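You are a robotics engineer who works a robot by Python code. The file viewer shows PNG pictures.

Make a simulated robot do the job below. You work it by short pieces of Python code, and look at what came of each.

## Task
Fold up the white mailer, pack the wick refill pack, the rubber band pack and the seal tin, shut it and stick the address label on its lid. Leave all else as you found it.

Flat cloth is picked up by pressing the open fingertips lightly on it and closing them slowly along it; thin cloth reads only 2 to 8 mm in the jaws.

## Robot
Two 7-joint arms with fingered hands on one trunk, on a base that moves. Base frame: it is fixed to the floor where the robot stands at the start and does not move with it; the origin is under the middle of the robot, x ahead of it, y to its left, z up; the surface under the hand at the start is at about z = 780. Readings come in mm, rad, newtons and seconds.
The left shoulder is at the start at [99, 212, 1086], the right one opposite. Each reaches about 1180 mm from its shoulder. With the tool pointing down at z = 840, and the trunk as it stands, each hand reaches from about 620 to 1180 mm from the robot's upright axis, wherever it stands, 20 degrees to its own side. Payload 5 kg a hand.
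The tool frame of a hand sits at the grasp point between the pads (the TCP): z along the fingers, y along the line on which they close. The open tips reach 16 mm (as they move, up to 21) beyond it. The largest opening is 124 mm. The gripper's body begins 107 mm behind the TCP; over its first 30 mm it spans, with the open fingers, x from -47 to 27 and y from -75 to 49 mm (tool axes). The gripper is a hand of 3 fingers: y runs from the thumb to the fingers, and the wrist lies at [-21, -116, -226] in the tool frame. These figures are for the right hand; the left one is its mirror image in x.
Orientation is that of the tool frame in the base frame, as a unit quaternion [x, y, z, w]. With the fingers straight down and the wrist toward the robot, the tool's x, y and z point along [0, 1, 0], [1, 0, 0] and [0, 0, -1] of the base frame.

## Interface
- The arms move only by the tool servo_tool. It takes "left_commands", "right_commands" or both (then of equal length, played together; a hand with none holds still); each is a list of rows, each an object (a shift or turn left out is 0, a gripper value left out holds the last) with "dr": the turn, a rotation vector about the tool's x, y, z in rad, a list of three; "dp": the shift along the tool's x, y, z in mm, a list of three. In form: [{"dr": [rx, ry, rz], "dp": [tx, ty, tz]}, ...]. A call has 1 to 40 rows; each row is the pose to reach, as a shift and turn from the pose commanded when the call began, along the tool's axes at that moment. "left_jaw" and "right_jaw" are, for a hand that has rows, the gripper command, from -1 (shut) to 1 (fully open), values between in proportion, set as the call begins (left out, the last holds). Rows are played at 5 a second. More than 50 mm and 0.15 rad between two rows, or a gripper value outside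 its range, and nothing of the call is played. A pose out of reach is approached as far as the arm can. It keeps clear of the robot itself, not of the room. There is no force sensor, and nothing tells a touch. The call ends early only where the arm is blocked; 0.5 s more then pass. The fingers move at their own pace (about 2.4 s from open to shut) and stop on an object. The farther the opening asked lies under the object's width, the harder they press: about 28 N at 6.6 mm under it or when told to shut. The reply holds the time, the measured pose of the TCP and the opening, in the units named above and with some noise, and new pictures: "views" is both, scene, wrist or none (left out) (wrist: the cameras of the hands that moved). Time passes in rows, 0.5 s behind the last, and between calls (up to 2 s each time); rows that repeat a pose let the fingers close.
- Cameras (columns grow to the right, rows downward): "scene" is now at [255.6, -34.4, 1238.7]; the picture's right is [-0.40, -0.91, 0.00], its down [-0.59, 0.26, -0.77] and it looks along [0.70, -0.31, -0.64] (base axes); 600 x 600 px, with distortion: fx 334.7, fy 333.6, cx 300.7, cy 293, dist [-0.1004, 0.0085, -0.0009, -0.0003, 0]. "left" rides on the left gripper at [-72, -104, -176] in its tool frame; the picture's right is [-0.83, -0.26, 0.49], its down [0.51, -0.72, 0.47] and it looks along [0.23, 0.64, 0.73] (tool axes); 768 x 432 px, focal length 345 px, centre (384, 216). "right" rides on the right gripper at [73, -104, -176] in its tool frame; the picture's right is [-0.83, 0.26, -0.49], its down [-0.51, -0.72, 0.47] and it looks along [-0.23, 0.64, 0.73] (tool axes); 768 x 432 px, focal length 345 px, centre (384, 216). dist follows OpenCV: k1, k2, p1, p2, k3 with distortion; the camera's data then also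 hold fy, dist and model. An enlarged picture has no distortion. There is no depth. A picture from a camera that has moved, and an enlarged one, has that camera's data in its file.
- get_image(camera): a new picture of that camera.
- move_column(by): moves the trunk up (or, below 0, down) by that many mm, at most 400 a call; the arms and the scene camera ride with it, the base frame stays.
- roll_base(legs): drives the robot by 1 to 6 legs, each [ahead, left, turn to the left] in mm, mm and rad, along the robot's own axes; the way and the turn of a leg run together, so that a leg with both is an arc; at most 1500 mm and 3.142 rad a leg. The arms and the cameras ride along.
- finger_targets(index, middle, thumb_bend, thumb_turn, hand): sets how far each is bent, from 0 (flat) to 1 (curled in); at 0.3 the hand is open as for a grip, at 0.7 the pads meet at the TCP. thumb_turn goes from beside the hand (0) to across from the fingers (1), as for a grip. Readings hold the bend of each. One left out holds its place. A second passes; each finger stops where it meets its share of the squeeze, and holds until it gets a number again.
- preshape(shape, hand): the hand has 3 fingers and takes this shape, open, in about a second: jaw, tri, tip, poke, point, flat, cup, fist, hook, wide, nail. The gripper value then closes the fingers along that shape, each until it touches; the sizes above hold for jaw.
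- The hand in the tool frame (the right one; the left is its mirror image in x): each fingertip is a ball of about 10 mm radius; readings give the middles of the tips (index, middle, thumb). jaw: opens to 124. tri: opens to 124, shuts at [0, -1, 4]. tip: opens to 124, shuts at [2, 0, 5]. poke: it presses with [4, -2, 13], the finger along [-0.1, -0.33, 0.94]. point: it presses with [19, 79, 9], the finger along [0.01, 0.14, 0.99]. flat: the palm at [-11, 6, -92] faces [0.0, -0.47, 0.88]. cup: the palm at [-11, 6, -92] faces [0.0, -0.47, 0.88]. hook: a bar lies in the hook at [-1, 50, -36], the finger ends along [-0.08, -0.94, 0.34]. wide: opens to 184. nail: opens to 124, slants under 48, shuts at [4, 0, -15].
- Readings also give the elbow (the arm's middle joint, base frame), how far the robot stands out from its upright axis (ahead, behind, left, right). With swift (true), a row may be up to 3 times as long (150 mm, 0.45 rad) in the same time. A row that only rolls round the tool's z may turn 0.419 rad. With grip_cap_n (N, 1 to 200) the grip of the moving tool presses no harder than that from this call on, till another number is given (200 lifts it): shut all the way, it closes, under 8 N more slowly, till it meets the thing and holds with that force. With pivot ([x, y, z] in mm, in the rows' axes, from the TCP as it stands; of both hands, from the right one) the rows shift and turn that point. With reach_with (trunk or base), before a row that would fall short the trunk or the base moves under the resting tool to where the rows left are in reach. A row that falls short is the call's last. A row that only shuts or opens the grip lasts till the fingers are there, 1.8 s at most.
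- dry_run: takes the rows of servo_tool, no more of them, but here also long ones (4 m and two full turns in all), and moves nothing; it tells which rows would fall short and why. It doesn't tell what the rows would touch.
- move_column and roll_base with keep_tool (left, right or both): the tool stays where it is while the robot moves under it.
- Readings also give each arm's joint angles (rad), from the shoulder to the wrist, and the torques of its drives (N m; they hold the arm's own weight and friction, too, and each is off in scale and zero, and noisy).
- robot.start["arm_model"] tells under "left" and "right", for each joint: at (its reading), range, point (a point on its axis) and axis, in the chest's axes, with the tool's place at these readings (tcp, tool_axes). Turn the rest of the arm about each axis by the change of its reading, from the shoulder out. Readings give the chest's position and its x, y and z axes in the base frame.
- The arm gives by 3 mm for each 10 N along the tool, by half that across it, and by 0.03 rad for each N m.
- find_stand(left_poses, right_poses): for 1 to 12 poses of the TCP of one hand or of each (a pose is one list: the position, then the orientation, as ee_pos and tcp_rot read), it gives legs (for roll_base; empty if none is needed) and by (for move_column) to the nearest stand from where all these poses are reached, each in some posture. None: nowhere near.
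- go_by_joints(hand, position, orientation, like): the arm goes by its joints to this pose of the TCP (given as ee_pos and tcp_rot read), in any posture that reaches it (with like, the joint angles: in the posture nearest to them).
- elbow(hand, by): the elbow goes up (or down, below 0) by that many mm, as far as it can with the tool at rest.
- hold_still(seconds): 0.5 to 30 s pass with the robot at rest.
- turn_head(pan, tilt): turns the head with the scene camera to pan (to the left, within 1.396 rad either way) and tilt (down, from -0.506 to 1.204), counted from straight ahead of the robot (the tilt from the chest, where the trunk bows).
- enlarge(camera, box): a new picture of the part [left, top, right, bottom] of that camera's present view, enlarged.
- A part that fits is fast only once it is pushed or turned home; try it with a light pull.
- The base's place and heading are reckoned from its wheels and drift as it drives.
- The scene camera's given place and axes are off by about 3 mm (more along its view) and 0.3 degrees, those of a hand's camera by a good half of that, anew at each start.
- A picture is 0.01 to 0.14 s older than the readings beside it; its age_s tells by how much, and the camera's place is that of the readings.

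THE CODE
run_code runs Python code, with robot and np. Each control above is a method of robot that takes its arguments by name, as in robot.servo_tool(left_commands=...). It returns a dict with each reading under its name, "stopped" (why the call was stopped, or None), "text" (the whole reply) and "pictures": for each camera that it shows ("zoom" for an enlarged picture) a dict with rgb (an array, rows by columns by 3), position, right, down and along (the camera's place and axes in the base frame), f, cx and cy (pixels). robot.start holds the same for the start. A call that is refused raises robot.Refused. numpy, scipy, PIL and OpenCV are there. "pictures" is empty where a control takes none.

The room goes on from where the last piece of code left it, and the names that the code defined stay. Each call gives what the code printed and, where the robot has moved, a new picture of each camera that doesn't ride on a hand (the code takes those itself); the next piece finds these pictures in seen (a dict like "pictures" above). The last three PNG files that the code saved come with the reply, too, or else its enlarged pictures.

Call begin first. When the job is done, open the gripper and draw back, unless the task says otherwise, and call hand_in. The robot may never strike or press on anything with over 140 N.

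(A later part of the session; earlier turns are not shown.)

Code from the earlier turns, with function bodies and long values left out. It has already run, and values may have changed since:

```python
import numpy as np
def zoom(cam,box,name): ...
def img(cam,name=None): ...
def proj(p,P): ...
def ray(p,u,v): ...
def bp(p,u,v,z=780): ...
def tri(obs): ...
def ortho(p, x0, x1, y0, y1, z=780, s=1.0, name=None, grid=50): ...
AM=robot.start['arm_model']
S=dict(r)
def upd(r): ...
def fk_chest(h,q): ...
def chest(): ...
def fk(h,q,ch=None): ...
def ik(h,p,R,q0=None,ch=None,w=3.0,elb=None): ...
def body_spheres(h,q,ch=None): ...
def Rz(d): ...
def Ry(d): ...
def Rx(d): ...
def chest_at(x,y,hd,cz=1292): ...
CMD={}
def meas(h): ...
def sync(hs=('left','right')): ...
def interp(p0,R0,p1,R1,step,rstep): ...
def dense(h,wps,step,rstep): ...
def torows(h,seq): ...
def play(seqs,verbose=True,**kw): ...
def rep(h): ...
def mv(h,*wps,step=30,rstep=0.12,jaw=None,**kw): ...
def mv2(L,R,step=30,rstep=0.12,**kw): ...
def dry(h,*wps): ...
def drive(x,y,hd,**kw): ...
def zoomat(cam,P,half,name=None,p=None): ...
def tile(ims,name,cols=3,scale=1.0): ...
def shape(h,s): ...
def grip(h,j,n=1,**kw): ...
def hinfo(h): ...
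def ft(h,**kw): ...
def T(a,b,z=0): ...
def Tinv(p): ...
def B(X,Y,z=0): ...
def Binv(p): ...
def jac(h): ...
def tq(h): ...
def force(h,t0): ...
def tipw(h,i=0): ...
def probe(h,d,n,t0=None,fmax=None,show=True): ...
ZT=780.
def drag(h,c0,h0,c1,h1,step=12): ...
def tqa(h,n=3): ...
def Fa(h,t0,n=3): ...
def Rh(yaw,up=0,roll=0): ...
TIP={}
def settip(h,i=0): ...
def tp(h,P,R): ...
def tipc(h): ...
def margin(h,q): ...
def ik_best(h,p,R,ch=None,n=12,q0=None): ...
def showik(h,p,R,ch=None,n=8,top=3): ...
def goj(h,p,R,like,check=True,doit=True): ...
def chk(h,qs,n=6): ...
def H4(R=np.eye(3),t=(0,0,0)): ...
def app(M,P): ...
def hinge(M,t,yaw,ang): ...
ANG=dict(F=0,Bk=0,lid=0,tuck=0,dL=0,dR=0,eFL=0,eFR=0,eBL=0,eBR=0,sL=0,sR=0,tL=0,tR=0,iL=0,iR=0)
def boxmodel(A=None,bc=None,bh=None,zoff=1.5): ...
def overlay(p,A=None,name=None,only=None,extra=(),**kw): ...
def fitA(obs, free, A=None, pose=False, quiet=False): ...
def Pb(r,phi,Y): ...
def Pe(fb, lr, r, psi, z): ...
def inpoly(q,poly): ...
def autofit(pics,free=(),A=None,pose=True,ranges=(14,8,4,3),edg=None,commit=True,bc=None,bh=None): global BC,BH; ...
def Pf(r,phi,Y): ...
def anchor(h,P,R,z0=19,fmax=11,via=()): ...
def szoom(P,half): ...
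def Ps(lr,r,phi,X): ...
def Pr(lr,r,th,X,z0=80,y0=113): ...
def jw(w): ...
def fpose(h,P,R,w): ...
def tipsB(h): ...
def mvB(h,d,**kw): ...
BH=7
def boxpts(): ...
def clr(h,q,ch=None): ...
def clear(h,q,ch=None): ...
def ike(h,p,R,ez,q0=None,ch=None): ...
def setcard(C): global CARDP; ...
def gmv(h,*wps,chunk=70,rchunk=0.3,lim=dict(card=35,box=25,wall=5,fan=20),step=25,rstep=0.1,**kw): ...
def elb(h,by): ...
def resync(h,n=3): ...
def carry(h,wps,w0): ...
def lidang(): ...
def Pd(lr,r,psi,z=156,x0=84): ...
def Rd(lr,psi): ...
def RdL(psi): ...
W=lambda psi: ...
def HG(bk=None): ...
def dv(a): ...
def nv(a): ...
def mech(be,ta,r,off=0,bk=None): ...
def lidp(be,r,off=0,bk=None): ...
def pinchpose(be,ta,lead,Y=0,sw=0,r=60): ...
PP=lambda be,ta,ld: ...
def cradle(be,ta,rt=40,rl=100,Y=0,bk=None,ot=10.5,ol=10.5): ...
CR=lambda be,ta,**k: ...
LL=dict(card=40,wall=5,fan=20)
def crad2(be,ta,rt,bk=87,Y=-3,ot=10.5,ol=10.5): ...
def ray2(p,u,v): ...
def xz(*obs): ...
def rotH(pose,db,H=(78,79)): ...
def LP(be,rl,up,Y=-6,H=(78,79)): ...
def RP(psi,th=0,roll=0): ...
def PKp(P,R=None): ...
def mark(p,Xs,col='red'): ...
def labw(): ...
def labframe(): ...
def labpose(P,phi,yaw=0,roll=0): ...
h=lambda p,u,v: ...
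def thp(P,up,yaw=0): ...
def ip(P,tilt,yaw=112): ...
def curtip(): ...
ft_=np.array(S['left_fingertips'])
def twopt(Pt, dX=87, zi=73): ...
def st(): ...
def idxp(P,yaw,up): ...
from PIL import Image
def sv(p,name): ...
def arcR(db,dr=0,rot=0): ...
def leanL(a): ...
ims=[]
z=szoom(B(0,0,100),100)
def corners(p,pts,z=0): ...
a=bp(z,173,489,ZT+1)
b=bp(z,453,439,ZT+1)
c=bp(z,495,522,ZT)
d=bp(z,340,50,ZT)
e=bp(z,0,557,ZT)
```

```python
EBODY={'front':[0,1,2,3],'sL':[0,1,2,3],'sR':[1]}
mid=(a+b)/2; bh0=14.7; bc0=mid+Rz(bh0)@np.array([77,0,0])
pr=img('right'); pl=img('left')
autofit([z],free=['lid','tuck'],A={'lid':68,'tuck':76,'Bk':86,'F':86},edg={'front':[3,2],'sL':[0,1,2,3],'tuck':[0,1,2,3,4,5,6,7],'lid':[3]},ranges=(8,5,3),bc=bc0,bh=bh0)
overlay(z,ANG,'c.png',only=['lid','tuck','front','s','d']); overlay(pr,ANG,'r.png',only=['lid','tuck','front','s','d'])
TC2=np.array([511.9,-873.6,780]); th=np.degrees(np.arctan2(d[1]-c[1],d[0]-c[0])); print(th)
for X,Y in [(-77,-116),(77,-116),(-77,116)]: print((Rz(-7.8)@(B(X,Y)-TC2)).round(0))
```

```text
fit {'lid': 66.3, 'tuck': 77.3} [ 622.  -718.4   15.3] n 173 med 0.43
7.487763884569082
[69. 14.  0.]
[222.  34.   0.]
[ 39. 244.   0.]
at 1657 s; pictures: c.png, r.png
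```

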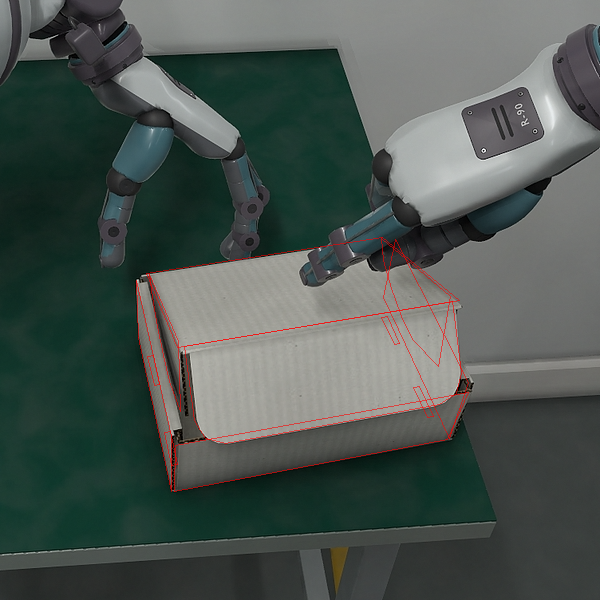

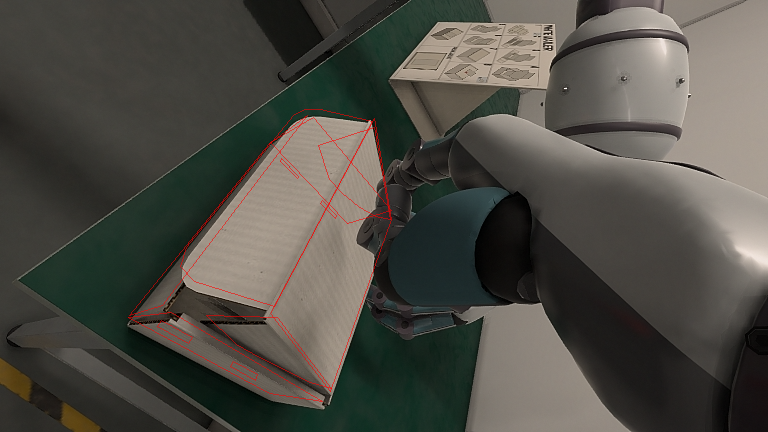

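```python
BOXP=boxpts()
p,R=CMD['left']
gmv('left',(p+[25,30,130],R),(p+[0,70,190],Rh(BH-80,0)),lim=LL)
mv('right',ip(B(-45,-60,215),15,90),ip(B(-10,-150,190),5,90),ip(B(-5,-150,90),5,90),ip(B(-5,-140,28),5,90),verbose=False)
print(tipsB('right').round(0))
z=szoom(B(0,0,60),130); sv(z,'z.png'); sv(img('right'),'r.png')
```

```text
left pos [ 712.7 -546.8 1038.3] err [ 0.5 -1.1 -0.7] rerr [ 0. -2. -1.] w 96.0 clr card 189 fore, box 220 fing, fan 812 fing, wall 316 palm, table 297 thumb q [1.94, 0.71, -1.69, 1.58, 1.83, -0.86, -0.43]
elbow [352.7, -140.9, 1314.6]
[[  -4. -144.   31.]
 [  23. -229.  102.]
 [ -10. -183.   64.]]
at 1665 s; pictures: scene, z.png, r.png
```

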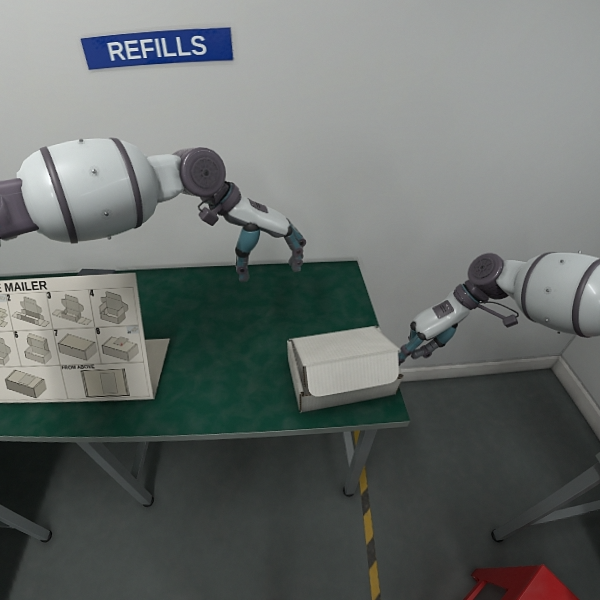

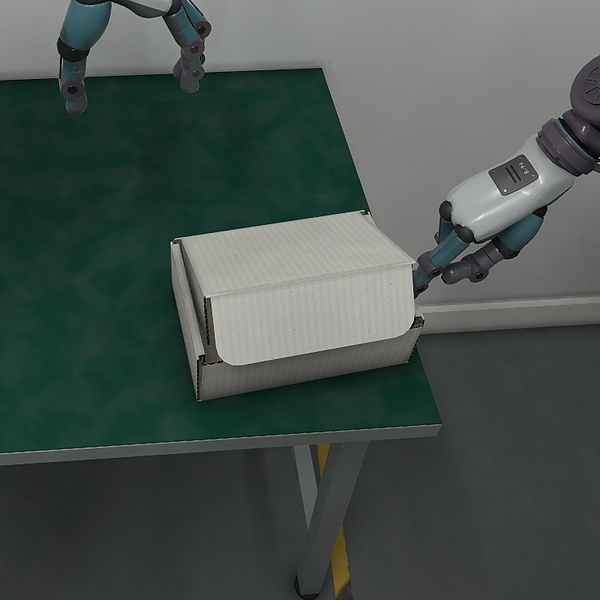

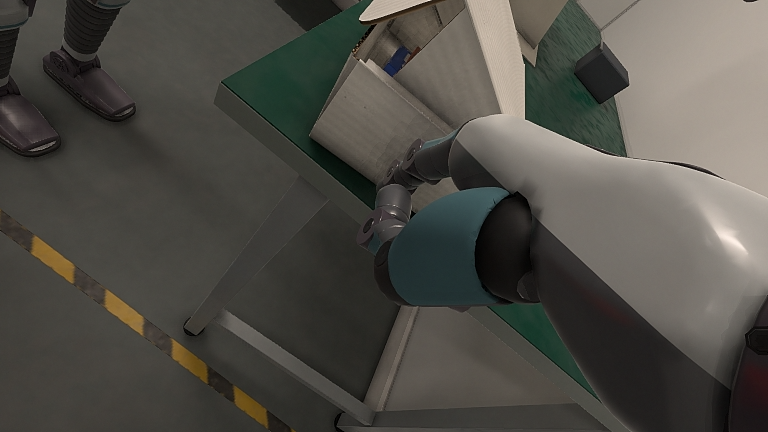

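```python
def fitbox(guess_d=(0,0),dh=0,free=(),edg=None,half=110):
    global BOXP
    bc=B(*guess_d); z=szoom(bc+[0,0,60],half)
    autofit([z],free=list(free),edg=edg or {'front':[3,2,0],'sL':[0,1,2,3]},ranges=(14,8,5,3),bc=np.array([bc[0],bc[1],0]),bh=BH+dh)
    overlay(z,ANG,'c.png',only=['lid','tuck','front','s','d']); BOXP=boxpts()
    print([(Rz(-7.6)@(B(X,Y)-TC2)).round(0)[:2].tolist() for X,Y in [(-77,-116),(77,-116),(-77,116)]]); return z
mv('right',ip(B(-5,-127,28),5,90),ip(B(5,-77,28),5,90),step=8,verbose=False)
mv('right',ip(B(5,-92,32),5,90),verbose=False)
z=fitbox((8,50),0)
```

```text
fit {} [ 613.3 -670.6   17.4] n 115 med 0.33
[[71.0, 60.0], [223.0, 87.0], [32.0, 289.0]]
at 1667 s; pictures: scene, c.png
```

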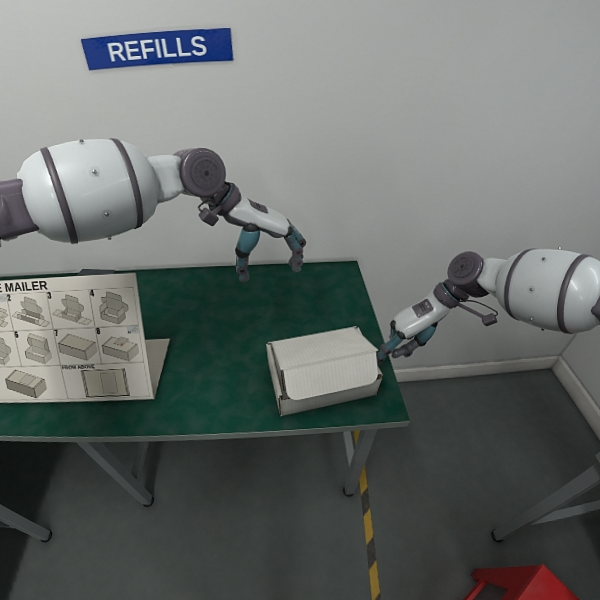

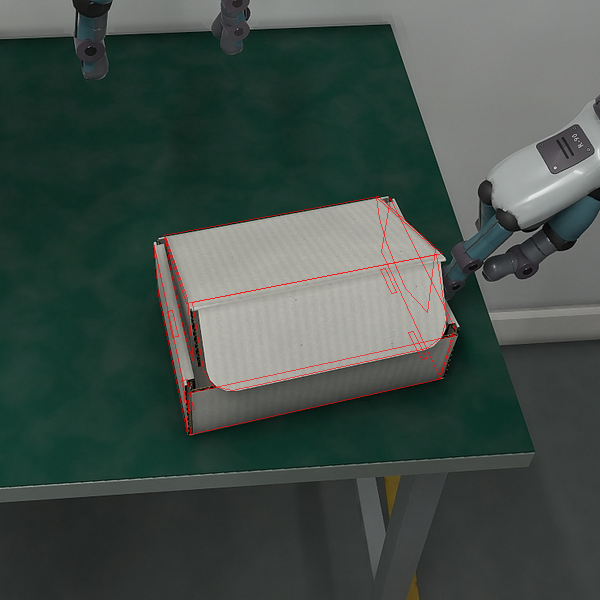

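```python
def ip2(P,yaw,up,roll=0): return tp('right',P,Rh(BH+yaw,up,roll))
print(TIP['right'], S['right_joint angles'], S['right_elbow'])
for P,yaw,up in [(B(-110,25,30),60,25),(B(-110,25,30),45,35),(B(-50,25,30),45,35),(B(-50,50,70),35,45),(B(-50,50,70),20,45),(B(70,50,160),20,45),(B(130,50,200),20,35),(B(220,50,160),20,0)]:
    q,e=ik('right',*ip2(P,yaw,up),w=1); print(Binv(P),yaw,up,q.round(2).tolist(),round(e,1),clear('right',q),fk('right',q)[0][3].round(0))
```

```text
[18.7 77.6  0. ] [1.719, 0.843, -1.831, 1.342, 2.253, -0.965, -1.649] [370.2, -1186.2, 1227.4]
[-110.   25.   30.] 60 25 [1.3, 1.07, -1.65, 1.87, 2.53, -0.3, -1.64] 0.0 card 436 fing, box -7 fing, fan 71 upper, wall 569 fing, table 6 thumb [  250. -1260.  1154.]
[-110.   25.   30.] 45 35 [0.66, 1.04, -1.03, 1.94, 2.58, -0.16, -1.82] 0.0 card 443 fing, box 16 fing, fan 103 upper, wall 591 fing, table -18 thumb [  138. -1262.  1058.]
[-50.  25.  30.] 45 35 [0.83, 0.98, -1.14, 1.83, 2.58, -0.18, -1.76] 0.0 card 424 fing, box -22 fing, fan 93 upper, wall 532 fing, table -18 thumb [  187. -1240.  1053.]
[-50.  50.  70.] 35 45 [0.45, 0.82, -0.73, 1.93, 2.39, -0.08, -1.74] 0.0 card 405 fing, box -22 fing, fan 182 upper, wall 552 fing, table -3 thumb [   94. -1201.   968.]
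[-50.  50.  70.] 20 45 [0.96, 0.96, -1.53, 2.04, 2.02, 0.67, -1.14] 0.0 card 396 fing, box -14 fing, fan 89 upper, wall 568 fing, table -3 thumb [  212. -1231.  1059.]
[ 70.  50. 160.] 20 45 [1.19, 0.89, -1.49, 1.99, 2.39, 0.57, -1.34] 0.0 card 367 fing, box -14 palm, fan 96 upper, wall 449 fing, table 86 thumb [  284. -1203.  1090.]
[130.  50. 200.] 20 35 [1.67, 0.83, -1.83, 1.97, 2.86, 0.6, -1.43] 0.0 card 351 fing, box 25 thumb, fan 154 upper, wall 384 fing, table 151 thumb [  370. -1177.  1211.]
[220.  50. 160.] 20 0 [1.64, 0.57, -1.46, 1.58, 1.03, -0.94, 0.51] 0.0 card 328 fing, box 113 thumb, fan 249 upper, wall 262 fing, table 198 thumb [  433. -1074.  1193.]
at 1667 s; pictures: none, as the robot has not moved
```

```python
print(LL)
gmv('right',ip(B(-10,-150,45),5,90),ip2(B(-125,-140,55),65,12),ip2(B(-125,22,45),50,20),ip2(B(-100,22,32),50,20),lim=LL)
sv(img('right'),'r.png')
mv('right',ip2(B(-88,22,30),50,20),ip2(B(-58,20,30),50,20),step=8,verbose=False)
z=fitbox((27,0),-4,edg={'front':[3,2],'sL':[0,1,2,3],'lid':[0,3]})
```

```text
{'card': 40, 'wall': 5, 'fan': 20}
right pos [ 504.5 -755.7  786. ] err [ 4.  -1.7  0.5] rerr [-0.  2. -1.] w 0.0 clr card 433 fing, box -15 fing, fan 96 upper, wall 563 fing, table 21 thumb q [1.61, 1.06, -2.03, 1.98, 2.23, 0.0, -1.16]
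elbow [286.5, -1253.0, 1214.8]
fit {} [ 641.8 -662.7   15.7] n 131 med 0.47
[[97.0, 66.0], [249.0, 88.0], [64.0, 296.0]]
at 1678 s; pictures: scene, r.png, c.png
```

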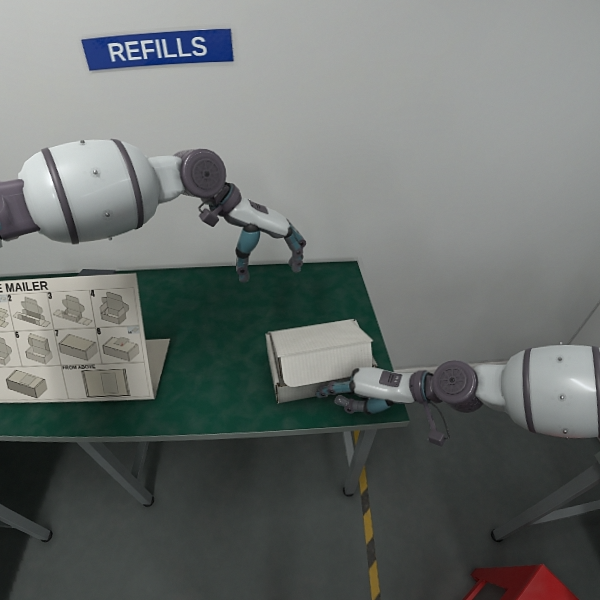

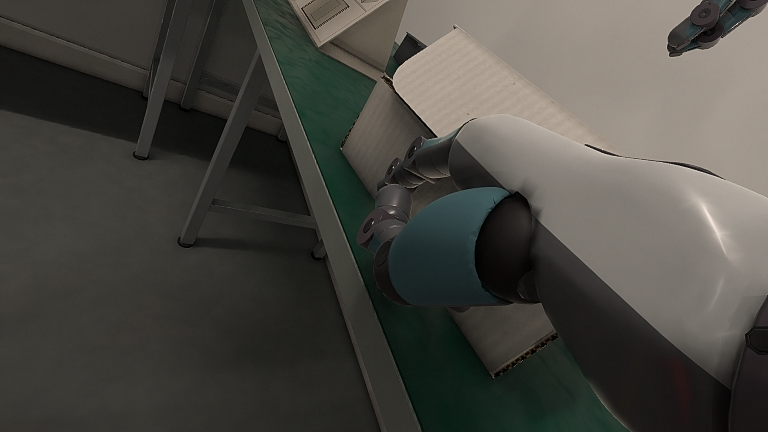

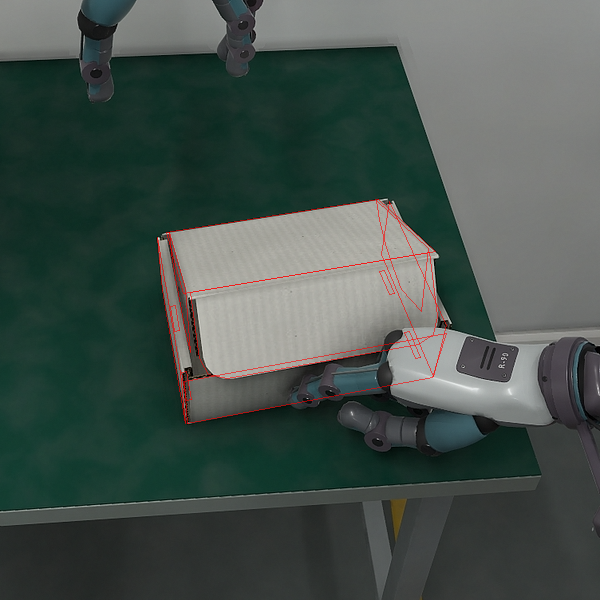

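```python
mv('right',ip2(B(-98,22,30),48,20),ip2(B(-98,60,30),45,20),verbose=False)
mv('right',ip2(B(-87,60,30),45,20),ip2(B(-57,56,30),45,20),step=8,verbose=False)
mv('right',ip2(B(-75,56,30),45,20),verbose=False)
z=fitbox((24,-6),-7,edg={'front':[3,2],'sL':[0,1,2,3],'lid':[0,3]})
```

```text
fit {} [ 666.9 -659.6    9.5] n 111 med 0.46
[[109.0, 73.0], [263.0, 78.0], [101.0, 305.0]]
at 1681 s; pictures: scene, c.png
```

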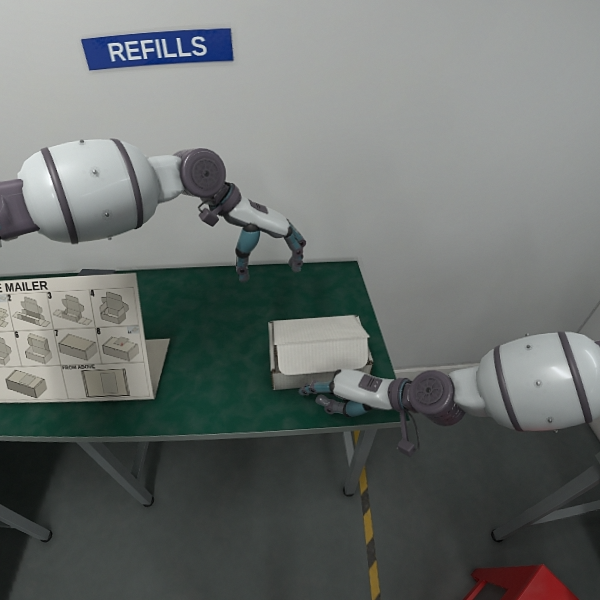

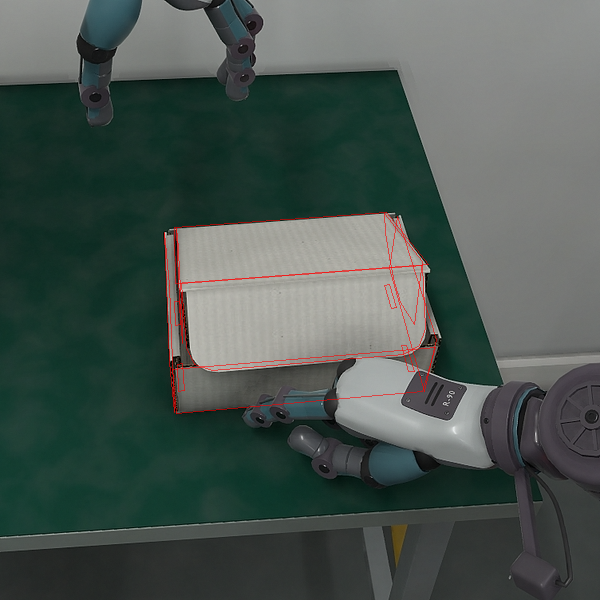

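```python
for yaw,up in [(-90,20),(-90,10),(-75,12),(-60,12),(-60,0)]:
    pose=idxp(B(-58,114,90),yaw,up); q,e=ik('left',*pose,w=1)
    print(yaw,up,q.round(2).tolist(),round(e,1),clear('left',q),Binv(pose[0]+pose[1]@ft_[1]).round(0))
print(S['left_gripper_width'],S['left_fingertips'])
```

```text
-90 20 [1.38, 0.94, -1.42, 1.68, 2.19, -0.71, -1.28] 0.0 card 33 fore, box 14 fing, fan 834 fing, wall 412 wrist, table 91 thumb [-36. 113.  91.]
-90 10 [1.57, 0.92, -1.61, 1.73, 2.01, -0.71, -1.03] 0.0 card 67 fore, box 4 fing, fan 822 fing, wall 412 wrist, table 112 thumb [-36. 113.  91.]
-75 12 [1.63, 0.99, -1.75, 1.88, 1.76, -0.43, -0.61] 0.0 card 102 fore, box 8 fing, fan 823 fing, wall 453 palm, table 108 thumb [-36. 118.  91.]
-60 12 [1.41, 1.03, -1.52, 2.01, 1.03, -0.49, 0.16] 0.0 card 139 wrist, box 10 fing, fan 820 fing, wall 464 fing, table 108 thumb [-38. 124.  91.]
-60 0 [1.62, 0.96, -1.68, 2.0, 1.13, -0.69, 0.22] 0.0 card 160 wrist, box -1 fing, fan 810 fing, wall 456 fing, table 133 thumb [-38. 124.  90.]
96.0 [[-8.6, 56.9, 5.1], [14.5, 57.2, 5.3], [0.0, -59.3, 3.7]]
at 1681 s; pictures: none, as the robot has not moved
```

```python
shape('left','point'); settip('left',0); print(TIP['left'],S['left_fingertips'])
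def lp(P,yaw=-75,up=8): return tp('left',P,Rh(BH+yaw,up))
gmv('left',lp(B(-40,150,220)),lp(B(-57,113,125)),lp(B(-57,113,102)),lim=LL)
print(tipsB('left').round(1))
z=szoom(B(-57,113,80),40); 
overlay(z,ANG,'c.png',only=['sL','tL','front'],extra=[B(-57,112,80.5),tipw('left')])
pl=img('left'); overlay(pl,ANG,'l.png',only=['sL','tL','front'],extra=[B(-57,112,80.5),tipw('left')])
```

```text
[-18.7  79.   -0.8] [[-18.7, 79.0, -0.8], [14.0, -9.5, -63.2], [-24.7, 40.2, -32.4]]
left pos [ 576.6 -477.2  869.2] err [ 0.   1.5 -1. ] rerr [ 0.  2. -2.] w 0.0 clr card 93 wrist, box 26 fing, fan 843 fing, wall 444 palm, table 119 thumb q [1.66, 1.0, -1.75, 1.86, 1.74, -0.51, -0.59]
elbow [237.0, -45.9, 1230.3]
[[-57.9 116.   99.9]
 [-49.8 215.8 156.2]
 [-72.9 158.  126.3]]
at 1689 s; pictures: scene, c.png, l.png
```

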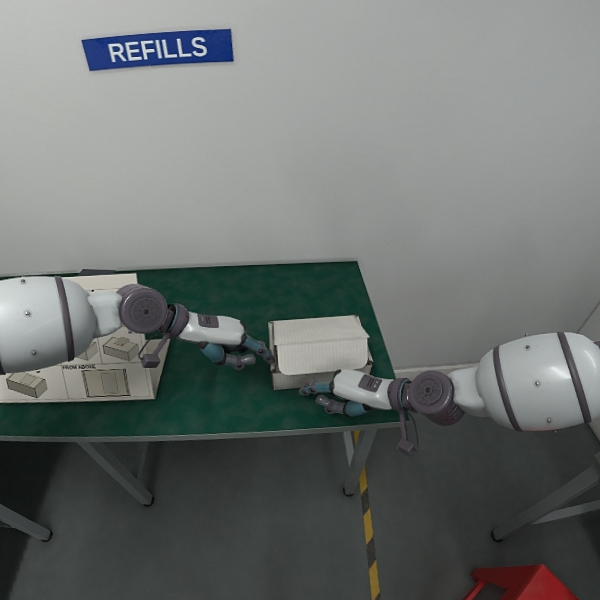

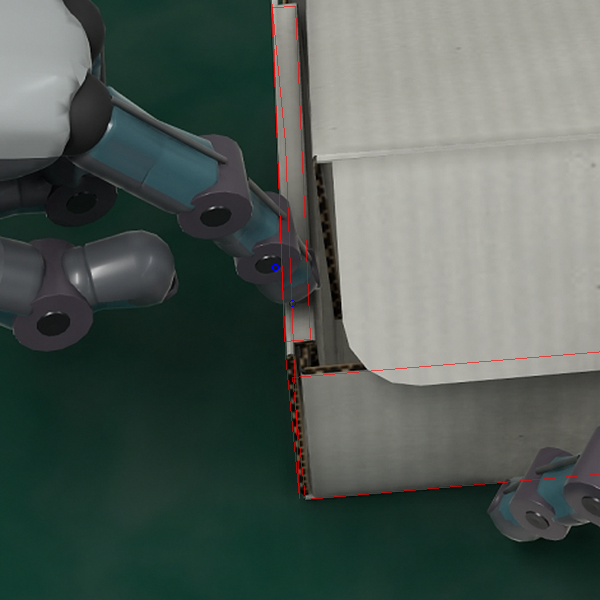

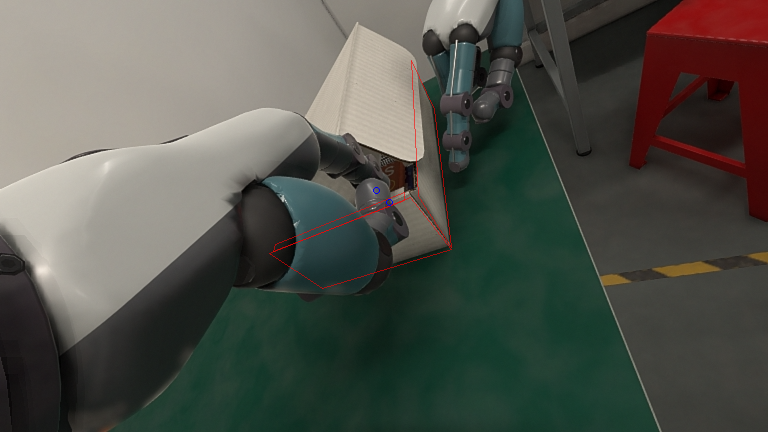

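```python
t0L=tqa('left')
probe('left',[0,0,-2],10,t0=t0L,fmax=7)
t0R=tqa('right'); st()
z=szoom(B(-57,113,80),40); sv(z,'z.png'); sv(img('left'),'l.png')
```

```text
[ 576.6 -478.7  868.2] [-0.9  0.4 -1.5] F [-0.4  0.2  0.2] tips z [877.2 933.8 903.7] 0.0
[ 576.6 -478.7  866.2] [-1.  -0.4 -1.5] F [-0.8  0.5  1. ] tips z [875.4 931.7 901.8] 0.0
[ 576.6 -478.7  864.2] [-1.   0.1 -0.5] F [-0.6  0.2  0.2] tips z [874.4 930.7 900.8] 0.0
[ 576.6 -478.7  862.2] [-0.8  0.  -0.2] F [-0.7  0.5  0.9] tips z [872.7 929.  899.1] 0.0
[ 576.6 -478.7  860.2] [ 0.7 -0.7 -0.2] F [-0.   0.4  0.4] tips z [870.7 927.  897.1] 0.0
[ 576.6 -478.7  858.2] [-0.3 -0.4  0.6] F [-0.2  0.1  1.2] tips z [869.7 925.8 896. ] 0.0
[ 576.6 -478.7  856.2] [-0.4 -1.1  2.4] F [-0.1  0.1  3. ] tips z [869.7 925.5 895.9] 0.0
[ 576.6 -478.7  854.2] [ 0.1 -1.2  0.8] F [ 0.1 -0.2  4.6] tips z [866.3 921.9 892.4] 0.0
[ 576.6 -478.7  852.2] [-0.3 -1.6  3.4] F [ 0.  -0.2  6.6] tips z [868.1 922.4 893.2] 119.0
[ 576.6 -478.7  850.2] [ 0.  -1.6  5. ] F [-0.  -0.5  9.7] tips z [868.4 921.8 893.1] 0.0
[-102.5   47.8   33.1] [-0.1  0.5  0. ] [[-58.0, 111.0, 89.0], [-74.0, 155.0, 113.0]] [-0.2 -0.7 10.8]
at 1696 s; pictures: scene, z.png, l.png
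```

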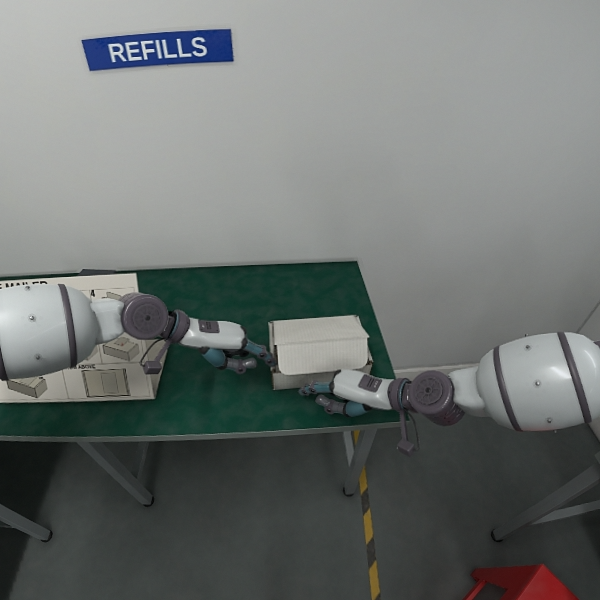

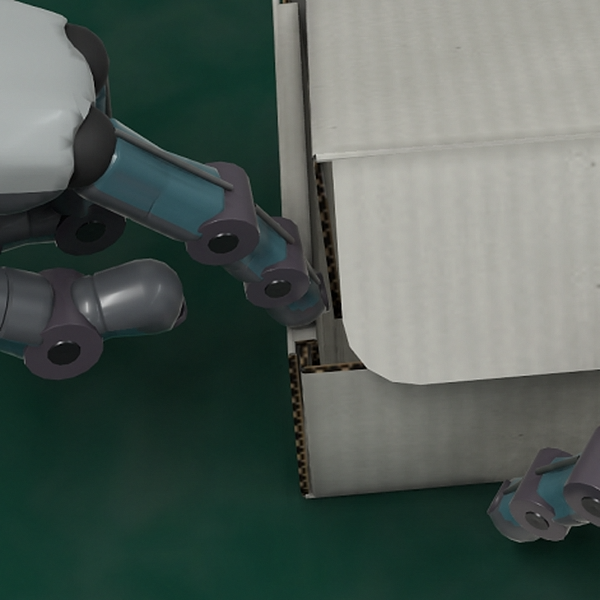

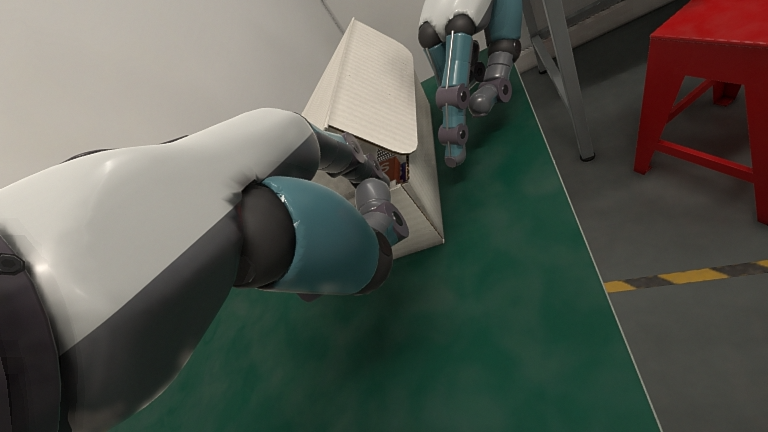

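```python
path=[(-105,50,55,40,32),(-97,55,66,32,42),(-94,55,80,30,45),(-86,55,97,30,45),(-65,55,115,30,45),(-40,55,133,30,45),(-10,55,148,30,45),(20,55,158,30,45),(70,55,184,28,40),(120,55,178,25,20),(155,55,154,25,5)]
q=S['right_joint angles']
for X,Y,z_,yaw,up in path:
    q,e=ik('right',*ip2(B(X,Y,z_),yaw,up),q0=q,w=1); print(X,z_,q.round(2).tolist(),round(e,1),clear('right',q))
ims=[]
for X,Y,z_,yaw,up in path[:4]:
    gmv('right',ip2(B(X,Y,z_),yaw,up),lim=LL,step=12); st()
    ims.append(Image.fromarray(img('left')['rgb']).crop((280,0,600,280)))
tile(ims,'t.png',2,1.4)
```

```text
-105 55 [1.58, 0.93, -2.13, 2.03, 2.22, 0.55, -1.02] 0.0 card 387 fing, box 14 fing, fan 110 upper, wall 542 fing, table 13 thumb
-97 66 [1.44, 0.88, -2.07, 2.01, 2.08, 0.81, -0.96] 0.0 card 381 fing, box 18 fing, fan 106 upper, wall 548 fing, table 0 thumb
-94 80 [1.42, 0.88, -2.05, 2.02, 2.06, 0.88, -0.95] 0.0 card 381 fing, box 21 fing, fan 106 upper, wall 549 fing, table 6 thumb
-86 97 [1.45, 0.89, -2.04, 2.04, 2.09, 0.86, -0.97] 0.0 card 382 fing, box 22 fing, fan 106 upper, wall 541 fing, table 23 thumb
-65 115 [1.49, 0.88, -2.03, 2.03, 2.14, 0.83, -0.98] 0.0 card 379 fing, box 19 fing, fan 110 upper, wall 520 fing, table 41 thumb
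-40 133 [1.53, 0.88, -2.02, 2.02, 2.19, 0.79, -0.98] 0.0 card 376 fing, box 11 fing, fan 117 upper, wall 495 fing, table 59 thumb
-10 148 [1.57, 0.86, -2.0, 1.99, 2.23, 0.75, -0.97] 0.0 card 372 fing, box 0 fing, fan 127 upper, wall 465 fing, table 74 thumb
20 158 [1.6, 0.84, -1.98, 1.94, 2.25, 0.71, -0.95] 0.0 card 369 fing, box -15 thumb, fan 138 upper, wall 435 fing, table 84 thumb
70 184 [1.75, 0.79, -2.03, 1.91, 2.52, 0.66, -1.05] 0.0 card 363 fing, box -17 thumb, fan 177 upper, wall 384 fing, table 122 thumb
120 178 [2.26, 0.45, -2.57, 1.82, 2.86, 0.52, -0.72] 14.1 card 357 fing, box 34 thumb, fan 403 upper, wall 322 fing, table 162 thumb
155 154 [2.25, 0.38, -2.57, 1.58, 2.86, 0.1, -0.62] 51.9 card 365 fing, box 63 thumb, fan 428 upper, wall 264 fing, table 168 thumb
right pos [ 529.5 -690.5  795.5] err [ 3.  -0.7  1.6] rerr [ 2. -2.  1.] w 0.1 clr card 389 fing, box 11 fing, fan 99 upper, wall 539 fing, table 14 thumb q [1.53, 0.95, -2.05, 2.03, 2.23, 0.51, -1.07]
elbow [312.1, -1219.9, 1176.6]
[-102.5   49.1   57.4] [ 8.6  5.9 -7.3] [[-58.0, 112.0, 90.0], [-74.0, 156.0, 114.0]] [-0.1 -0.9 10.9]
right pos [ 534.3 -675.2  796.5] err [ 3.  -1.6  2.4] rerr [-1.  2. -3.] w 0.1 clr card 382 fing, box 15 fing, fan 95 upper, wall 544 fing, table 3 thumb q [1.38, 0.91, -1.97, 2.01, 2.08, 0.76, -0.99]
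elbow [301.2, -1208.9, 1132.1]
[-94.2  53.1  68.9] [13.4  8.8 -8.2] [[-59.0, 113.0, 88.0], [-74.0, 155.0, 114.0]] [-0.3 -0.3 11.5]
right pos [ 538.3 -671.2  807.1] err [ 3.7 -1.   2. ] rerr [ 3. -0.  3.] w 0.1 clr card 383 fing, box 18 fing, fan 95 upper, wall 545 fing, table 8 thumb q [1.35, 0.9, -1.95, 2.02, 2.05, 0.82, -0.98]
elbow [299.9, -1208.9, 1124.6]
[-90.9  53.6  82.7] [ 18.   10.6 -11. ] [[-59.0, 111.0, 88.0], [-74.0, 156.0, 113.0]] [ 0.9 -0.7 10.1]
right pos [ 545.3 -669.4  822.8] err [ 2.8 -0.5  0.7] rerr [ 4. -1.  0.] w 0.1 clr card 384 fing, box 21 fing, fan 94 upper, wall 538 fing, table 25 thumb q [1.37, 0.92, -1.94, 2.04, 2.09, 0.8, -1.0]
elbow [302.8, -1208.8, 1130.5]
[-83.6  54.1  98.5] [14.1  9.6 -7.8] [[-58.0, 113.0, 87.0], [-74.0, 155.0, 113.0]] [ 0.3 -1.4 10.5]
at 1701 s; pictures: scene, t.png
```

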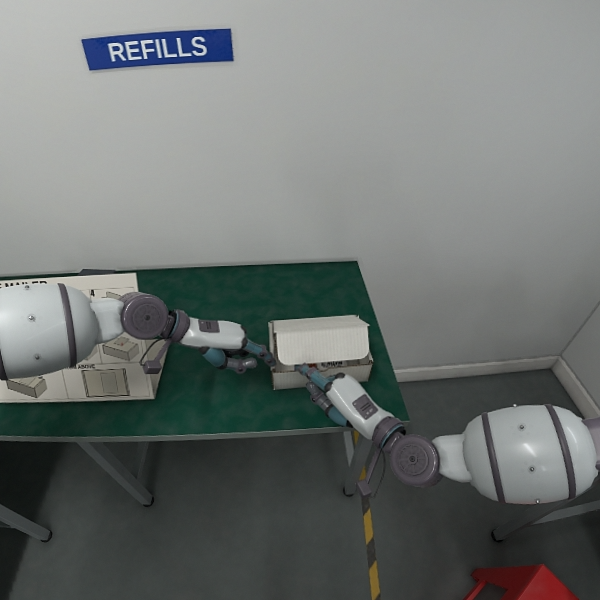

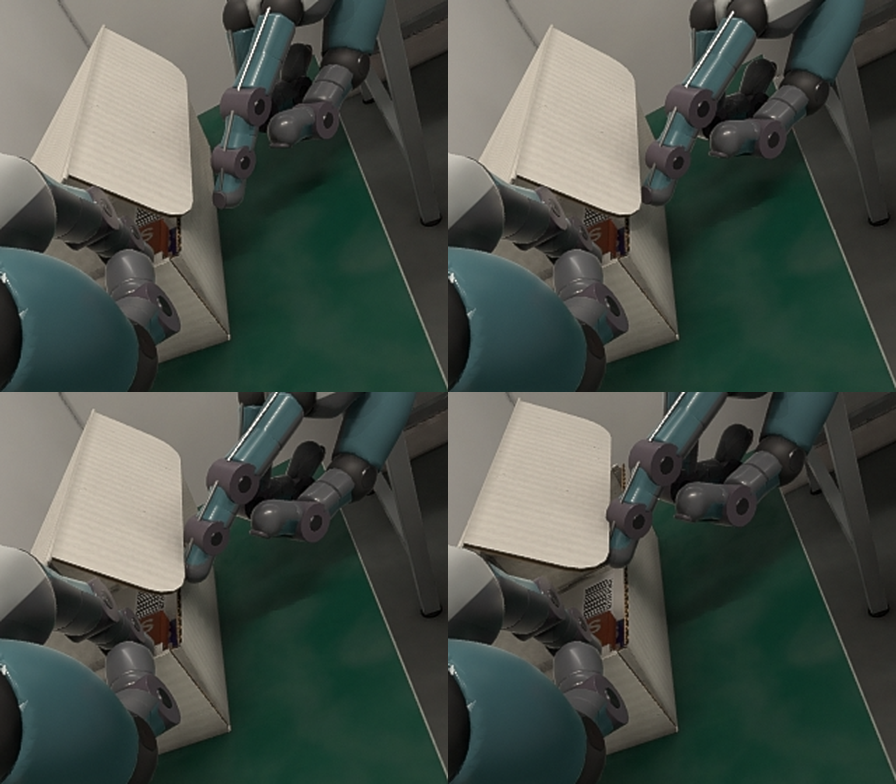

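```python
ims=[]; t0R=tqa('right')
for X,Y,z_,yaw,up in [(-74,55,102,30,45),(-60,55,108,30,45),(-45,55,116,30,45),(-30,55,126,30,45)]:
    mv('right',ip2(B(X,Y,z_),yaw,up),step=8,verbose=False); st()
    ims.append(Image.fromarray(img('left')['rgb']).crop((240,0,560,280)))
tile(ims,'t.png',2,1.4)
sv(szoom(B(-20,0,110),100),'z.png')
```

```text
[-73.1  54.5 102.6] [-1.7 -0.2  0.9] [[-58.0, 114.0, 88.0], [-74.0, 155.0, 113.0]] [ 0.4 -1.  10.5]
[-57.1  50.6 108.8] [-0.1  0.6 -1.2] [[-58.0, 114.0, 88.0], [-74.0, 155.0, 113.0]] [ 0.3 -1.5 10.3]
[-43.   55.6 115.9] [-5.2 -2.1  0.8] [[-58.0, 112.0, 88.0], [-74.0, 156.0, 113.0]] [ 0.9 -0.5 10.4]
[-27.2  54.  127.4] [-6.9 -2.8  1.6] [[-58.0, 113.0, 87.0], [-74.0, 155.0, 113.0]] [ 0.5 -1.7 10.4]
at 1706 s; pictures: scene, t.png, z.png
```

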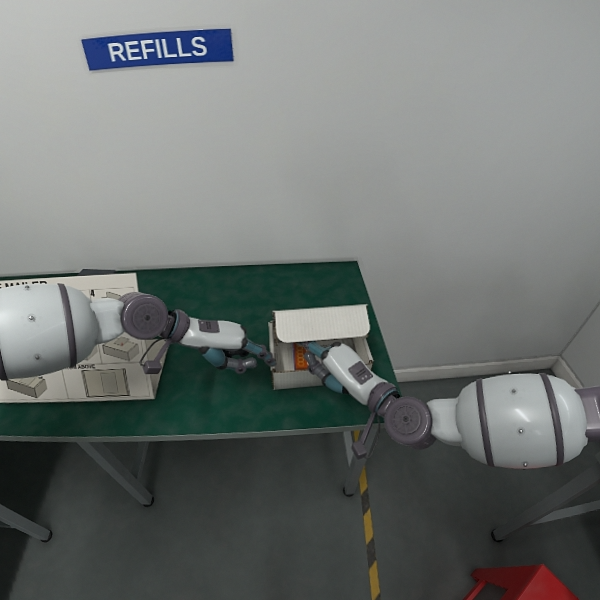

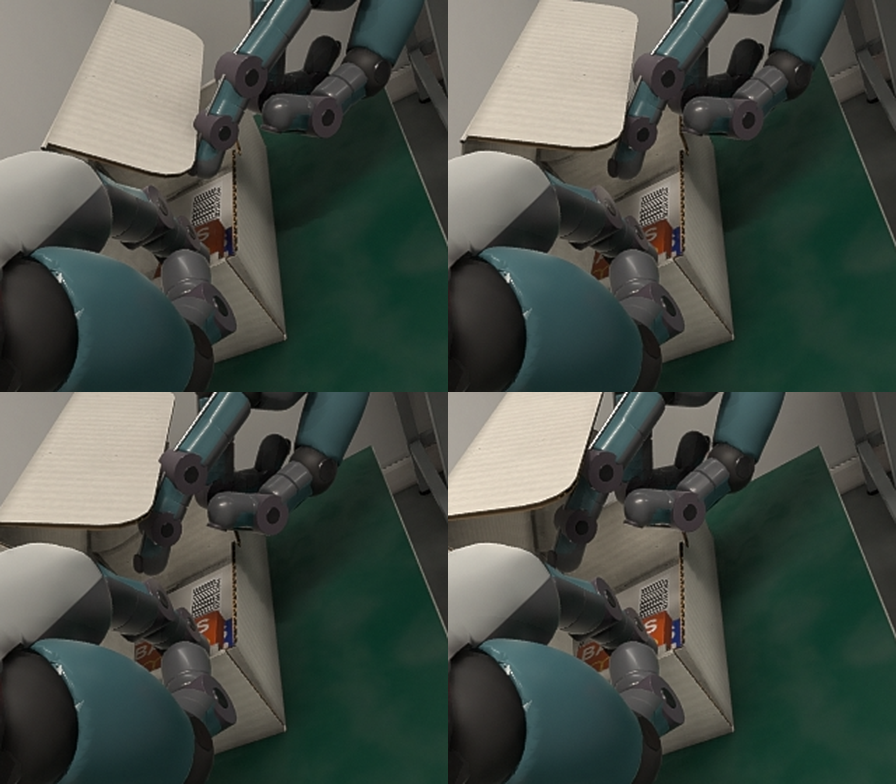

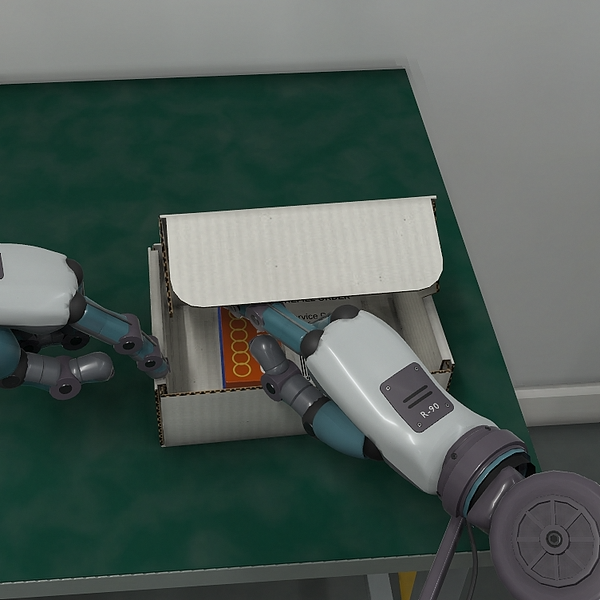

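```python
ims=[]
for X,Y,z_,yaw,up in [(-10,55,139,30,45),(10,55,152,30,44),(30,55,164,30,43),(50,55,175,30,42),(70,55,183,30,40)]:
    mv('right',ip2(B(X,Y,z_),yaw,up),step=8,verbose=False); st()
    if X>0: ims.append(Image.fromarray(szoom(B(0,0,130),110)['rgb']))
tile(ims,'t.png',2,0.8); sv(img('left'),'l.png'); print(S['right_joint angles'])
```

```text
[ -9.4  53.3 140.2] [-7.1 -3.5  1. ] [[-58.0, 112.0, 88.0], [-74.0, 156.0, 113.0]] [ 0.8 -1.  10.1]
[ 12.7  51.6 154.4] [-13.   -6.3   3.4] [[-59.0, 113.0, 88.0], [-74.0, 155.0, 113.0]] [ 0.5 -1.4 10.3]
[ 33.   52.9 165.9] [-11.7  -5.9   1.3] [[-59.0, 113.0, 88.0], [-74.0, 155.0, 113.0]] [ 0.6 -2.2  9.7]
[ 52.8  51.9 177.6] [-16.4  -8.4   4.4] [[-58.0, 112.0, 87.0], [-74.0, 156.0, 113.0]] [ 0.2 -0.8 11.6]
[ 70.5  53.3 184.7] [-16.9  -9.6   2.7] [[-58.0, 111.0, 88.0], [-74.0, 155.0, 113.0]] [ 0.7 -1.  10.7]
[1.669, 0.824, -1.918, 1.89, 2.501, 0.564, -1.103]
at 1712 s; pictures: scene, t.png, l.png
```

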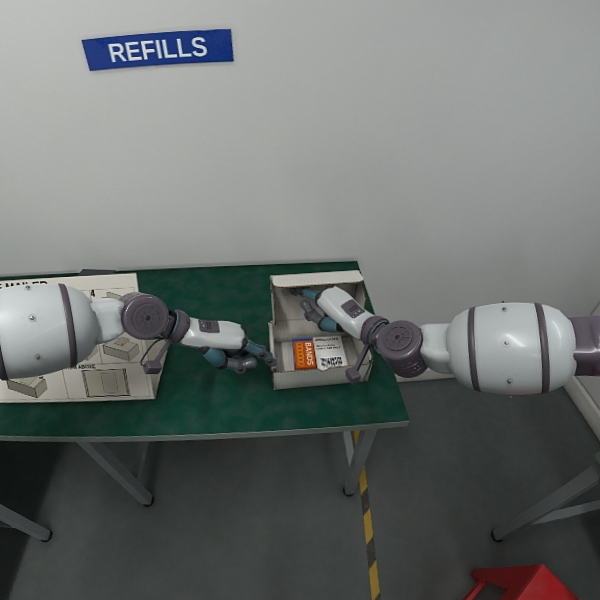

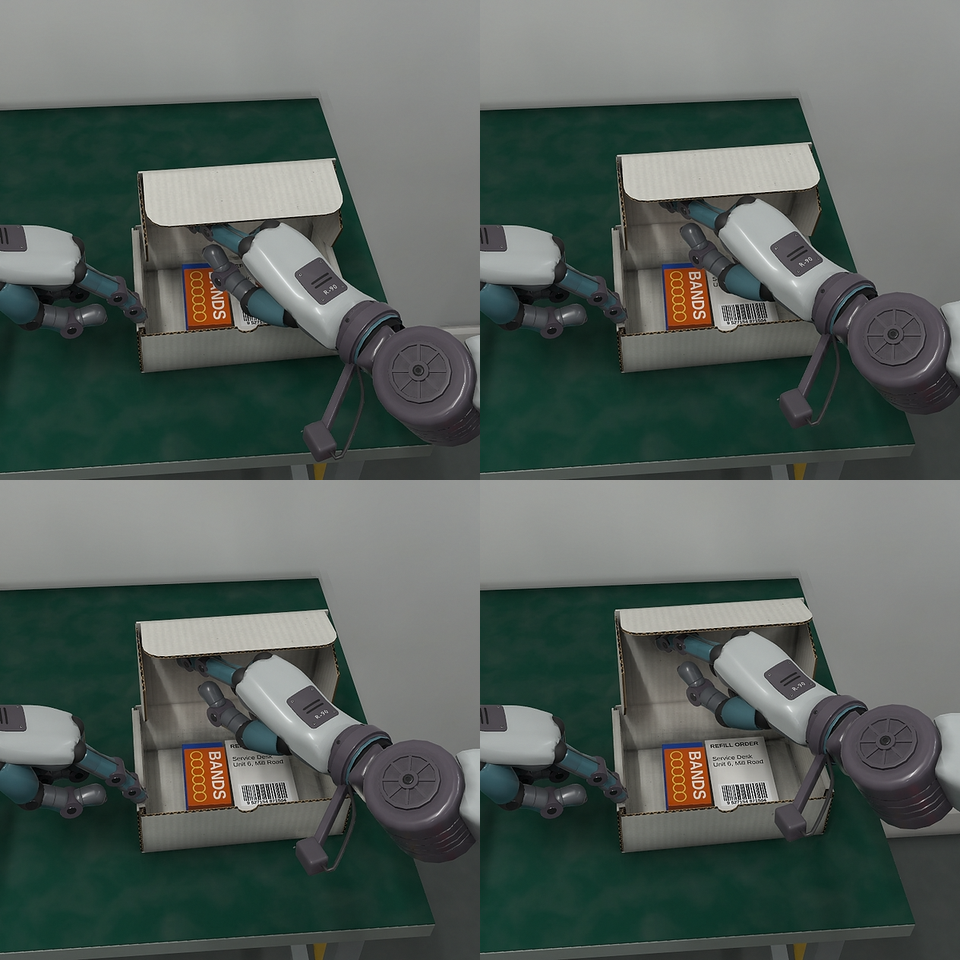

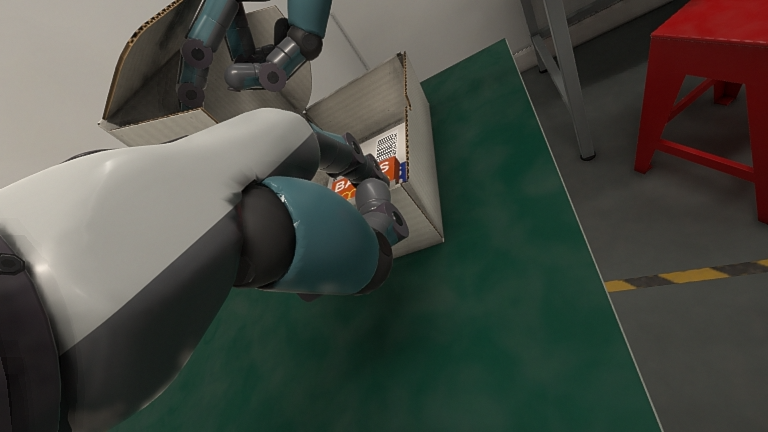

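```python
ims=[]
for a_ in [92,100,108,116]:
    X=81-106*np.cos(np.radians(a_)); z_=79+106*np.sin(np.radians(a_))
    mv('right',ip2(B(X,55,z_),30,38),step=8,verbose=False); st()
    ims.append(Image.fromarray(szoom(B(30,0,130),110)['rgb']))
tile(ims,'t.png',2,0.8); sv(img('left'),'l.png'); sv(img('right'),'r.png'); print(S['right_joint angles'])
```

```text
[ 84.6  52.2 188.4] [-14.3  -7.3   1.1] [[-59.0, 112.0, 88.0], [-74.0, 155.0, 113.0]] [ 0.7 -1.5 10.7]
[100.9  54.1 186.1] [-17.3  -9.2   2.1] [[-58.0, 113.0, 88.0], [-74.0, 155.0, 113.0]] [ 0.8 -1.4 10. ]
[115.1  55.  181.9] [-16.2  -8.6   0.9] [[-59.0, 113.0, 88.0], [-74.0, 155.0, 113.0]] [ 0.7 -1.8  9.9]
[128.5  54.  176. ] [-14.   -7.2  -1.7] [[-59.0, 113.0, 88.0], [-74.0, 155.0, 113.0]] [-0.  -0.7 11.3]
[1.684, 0.749, -1.899, 1.738, 2.534, 0.464, -1.077]
at 1715 s; pictures: scene, t.png, l.png, r.png
```

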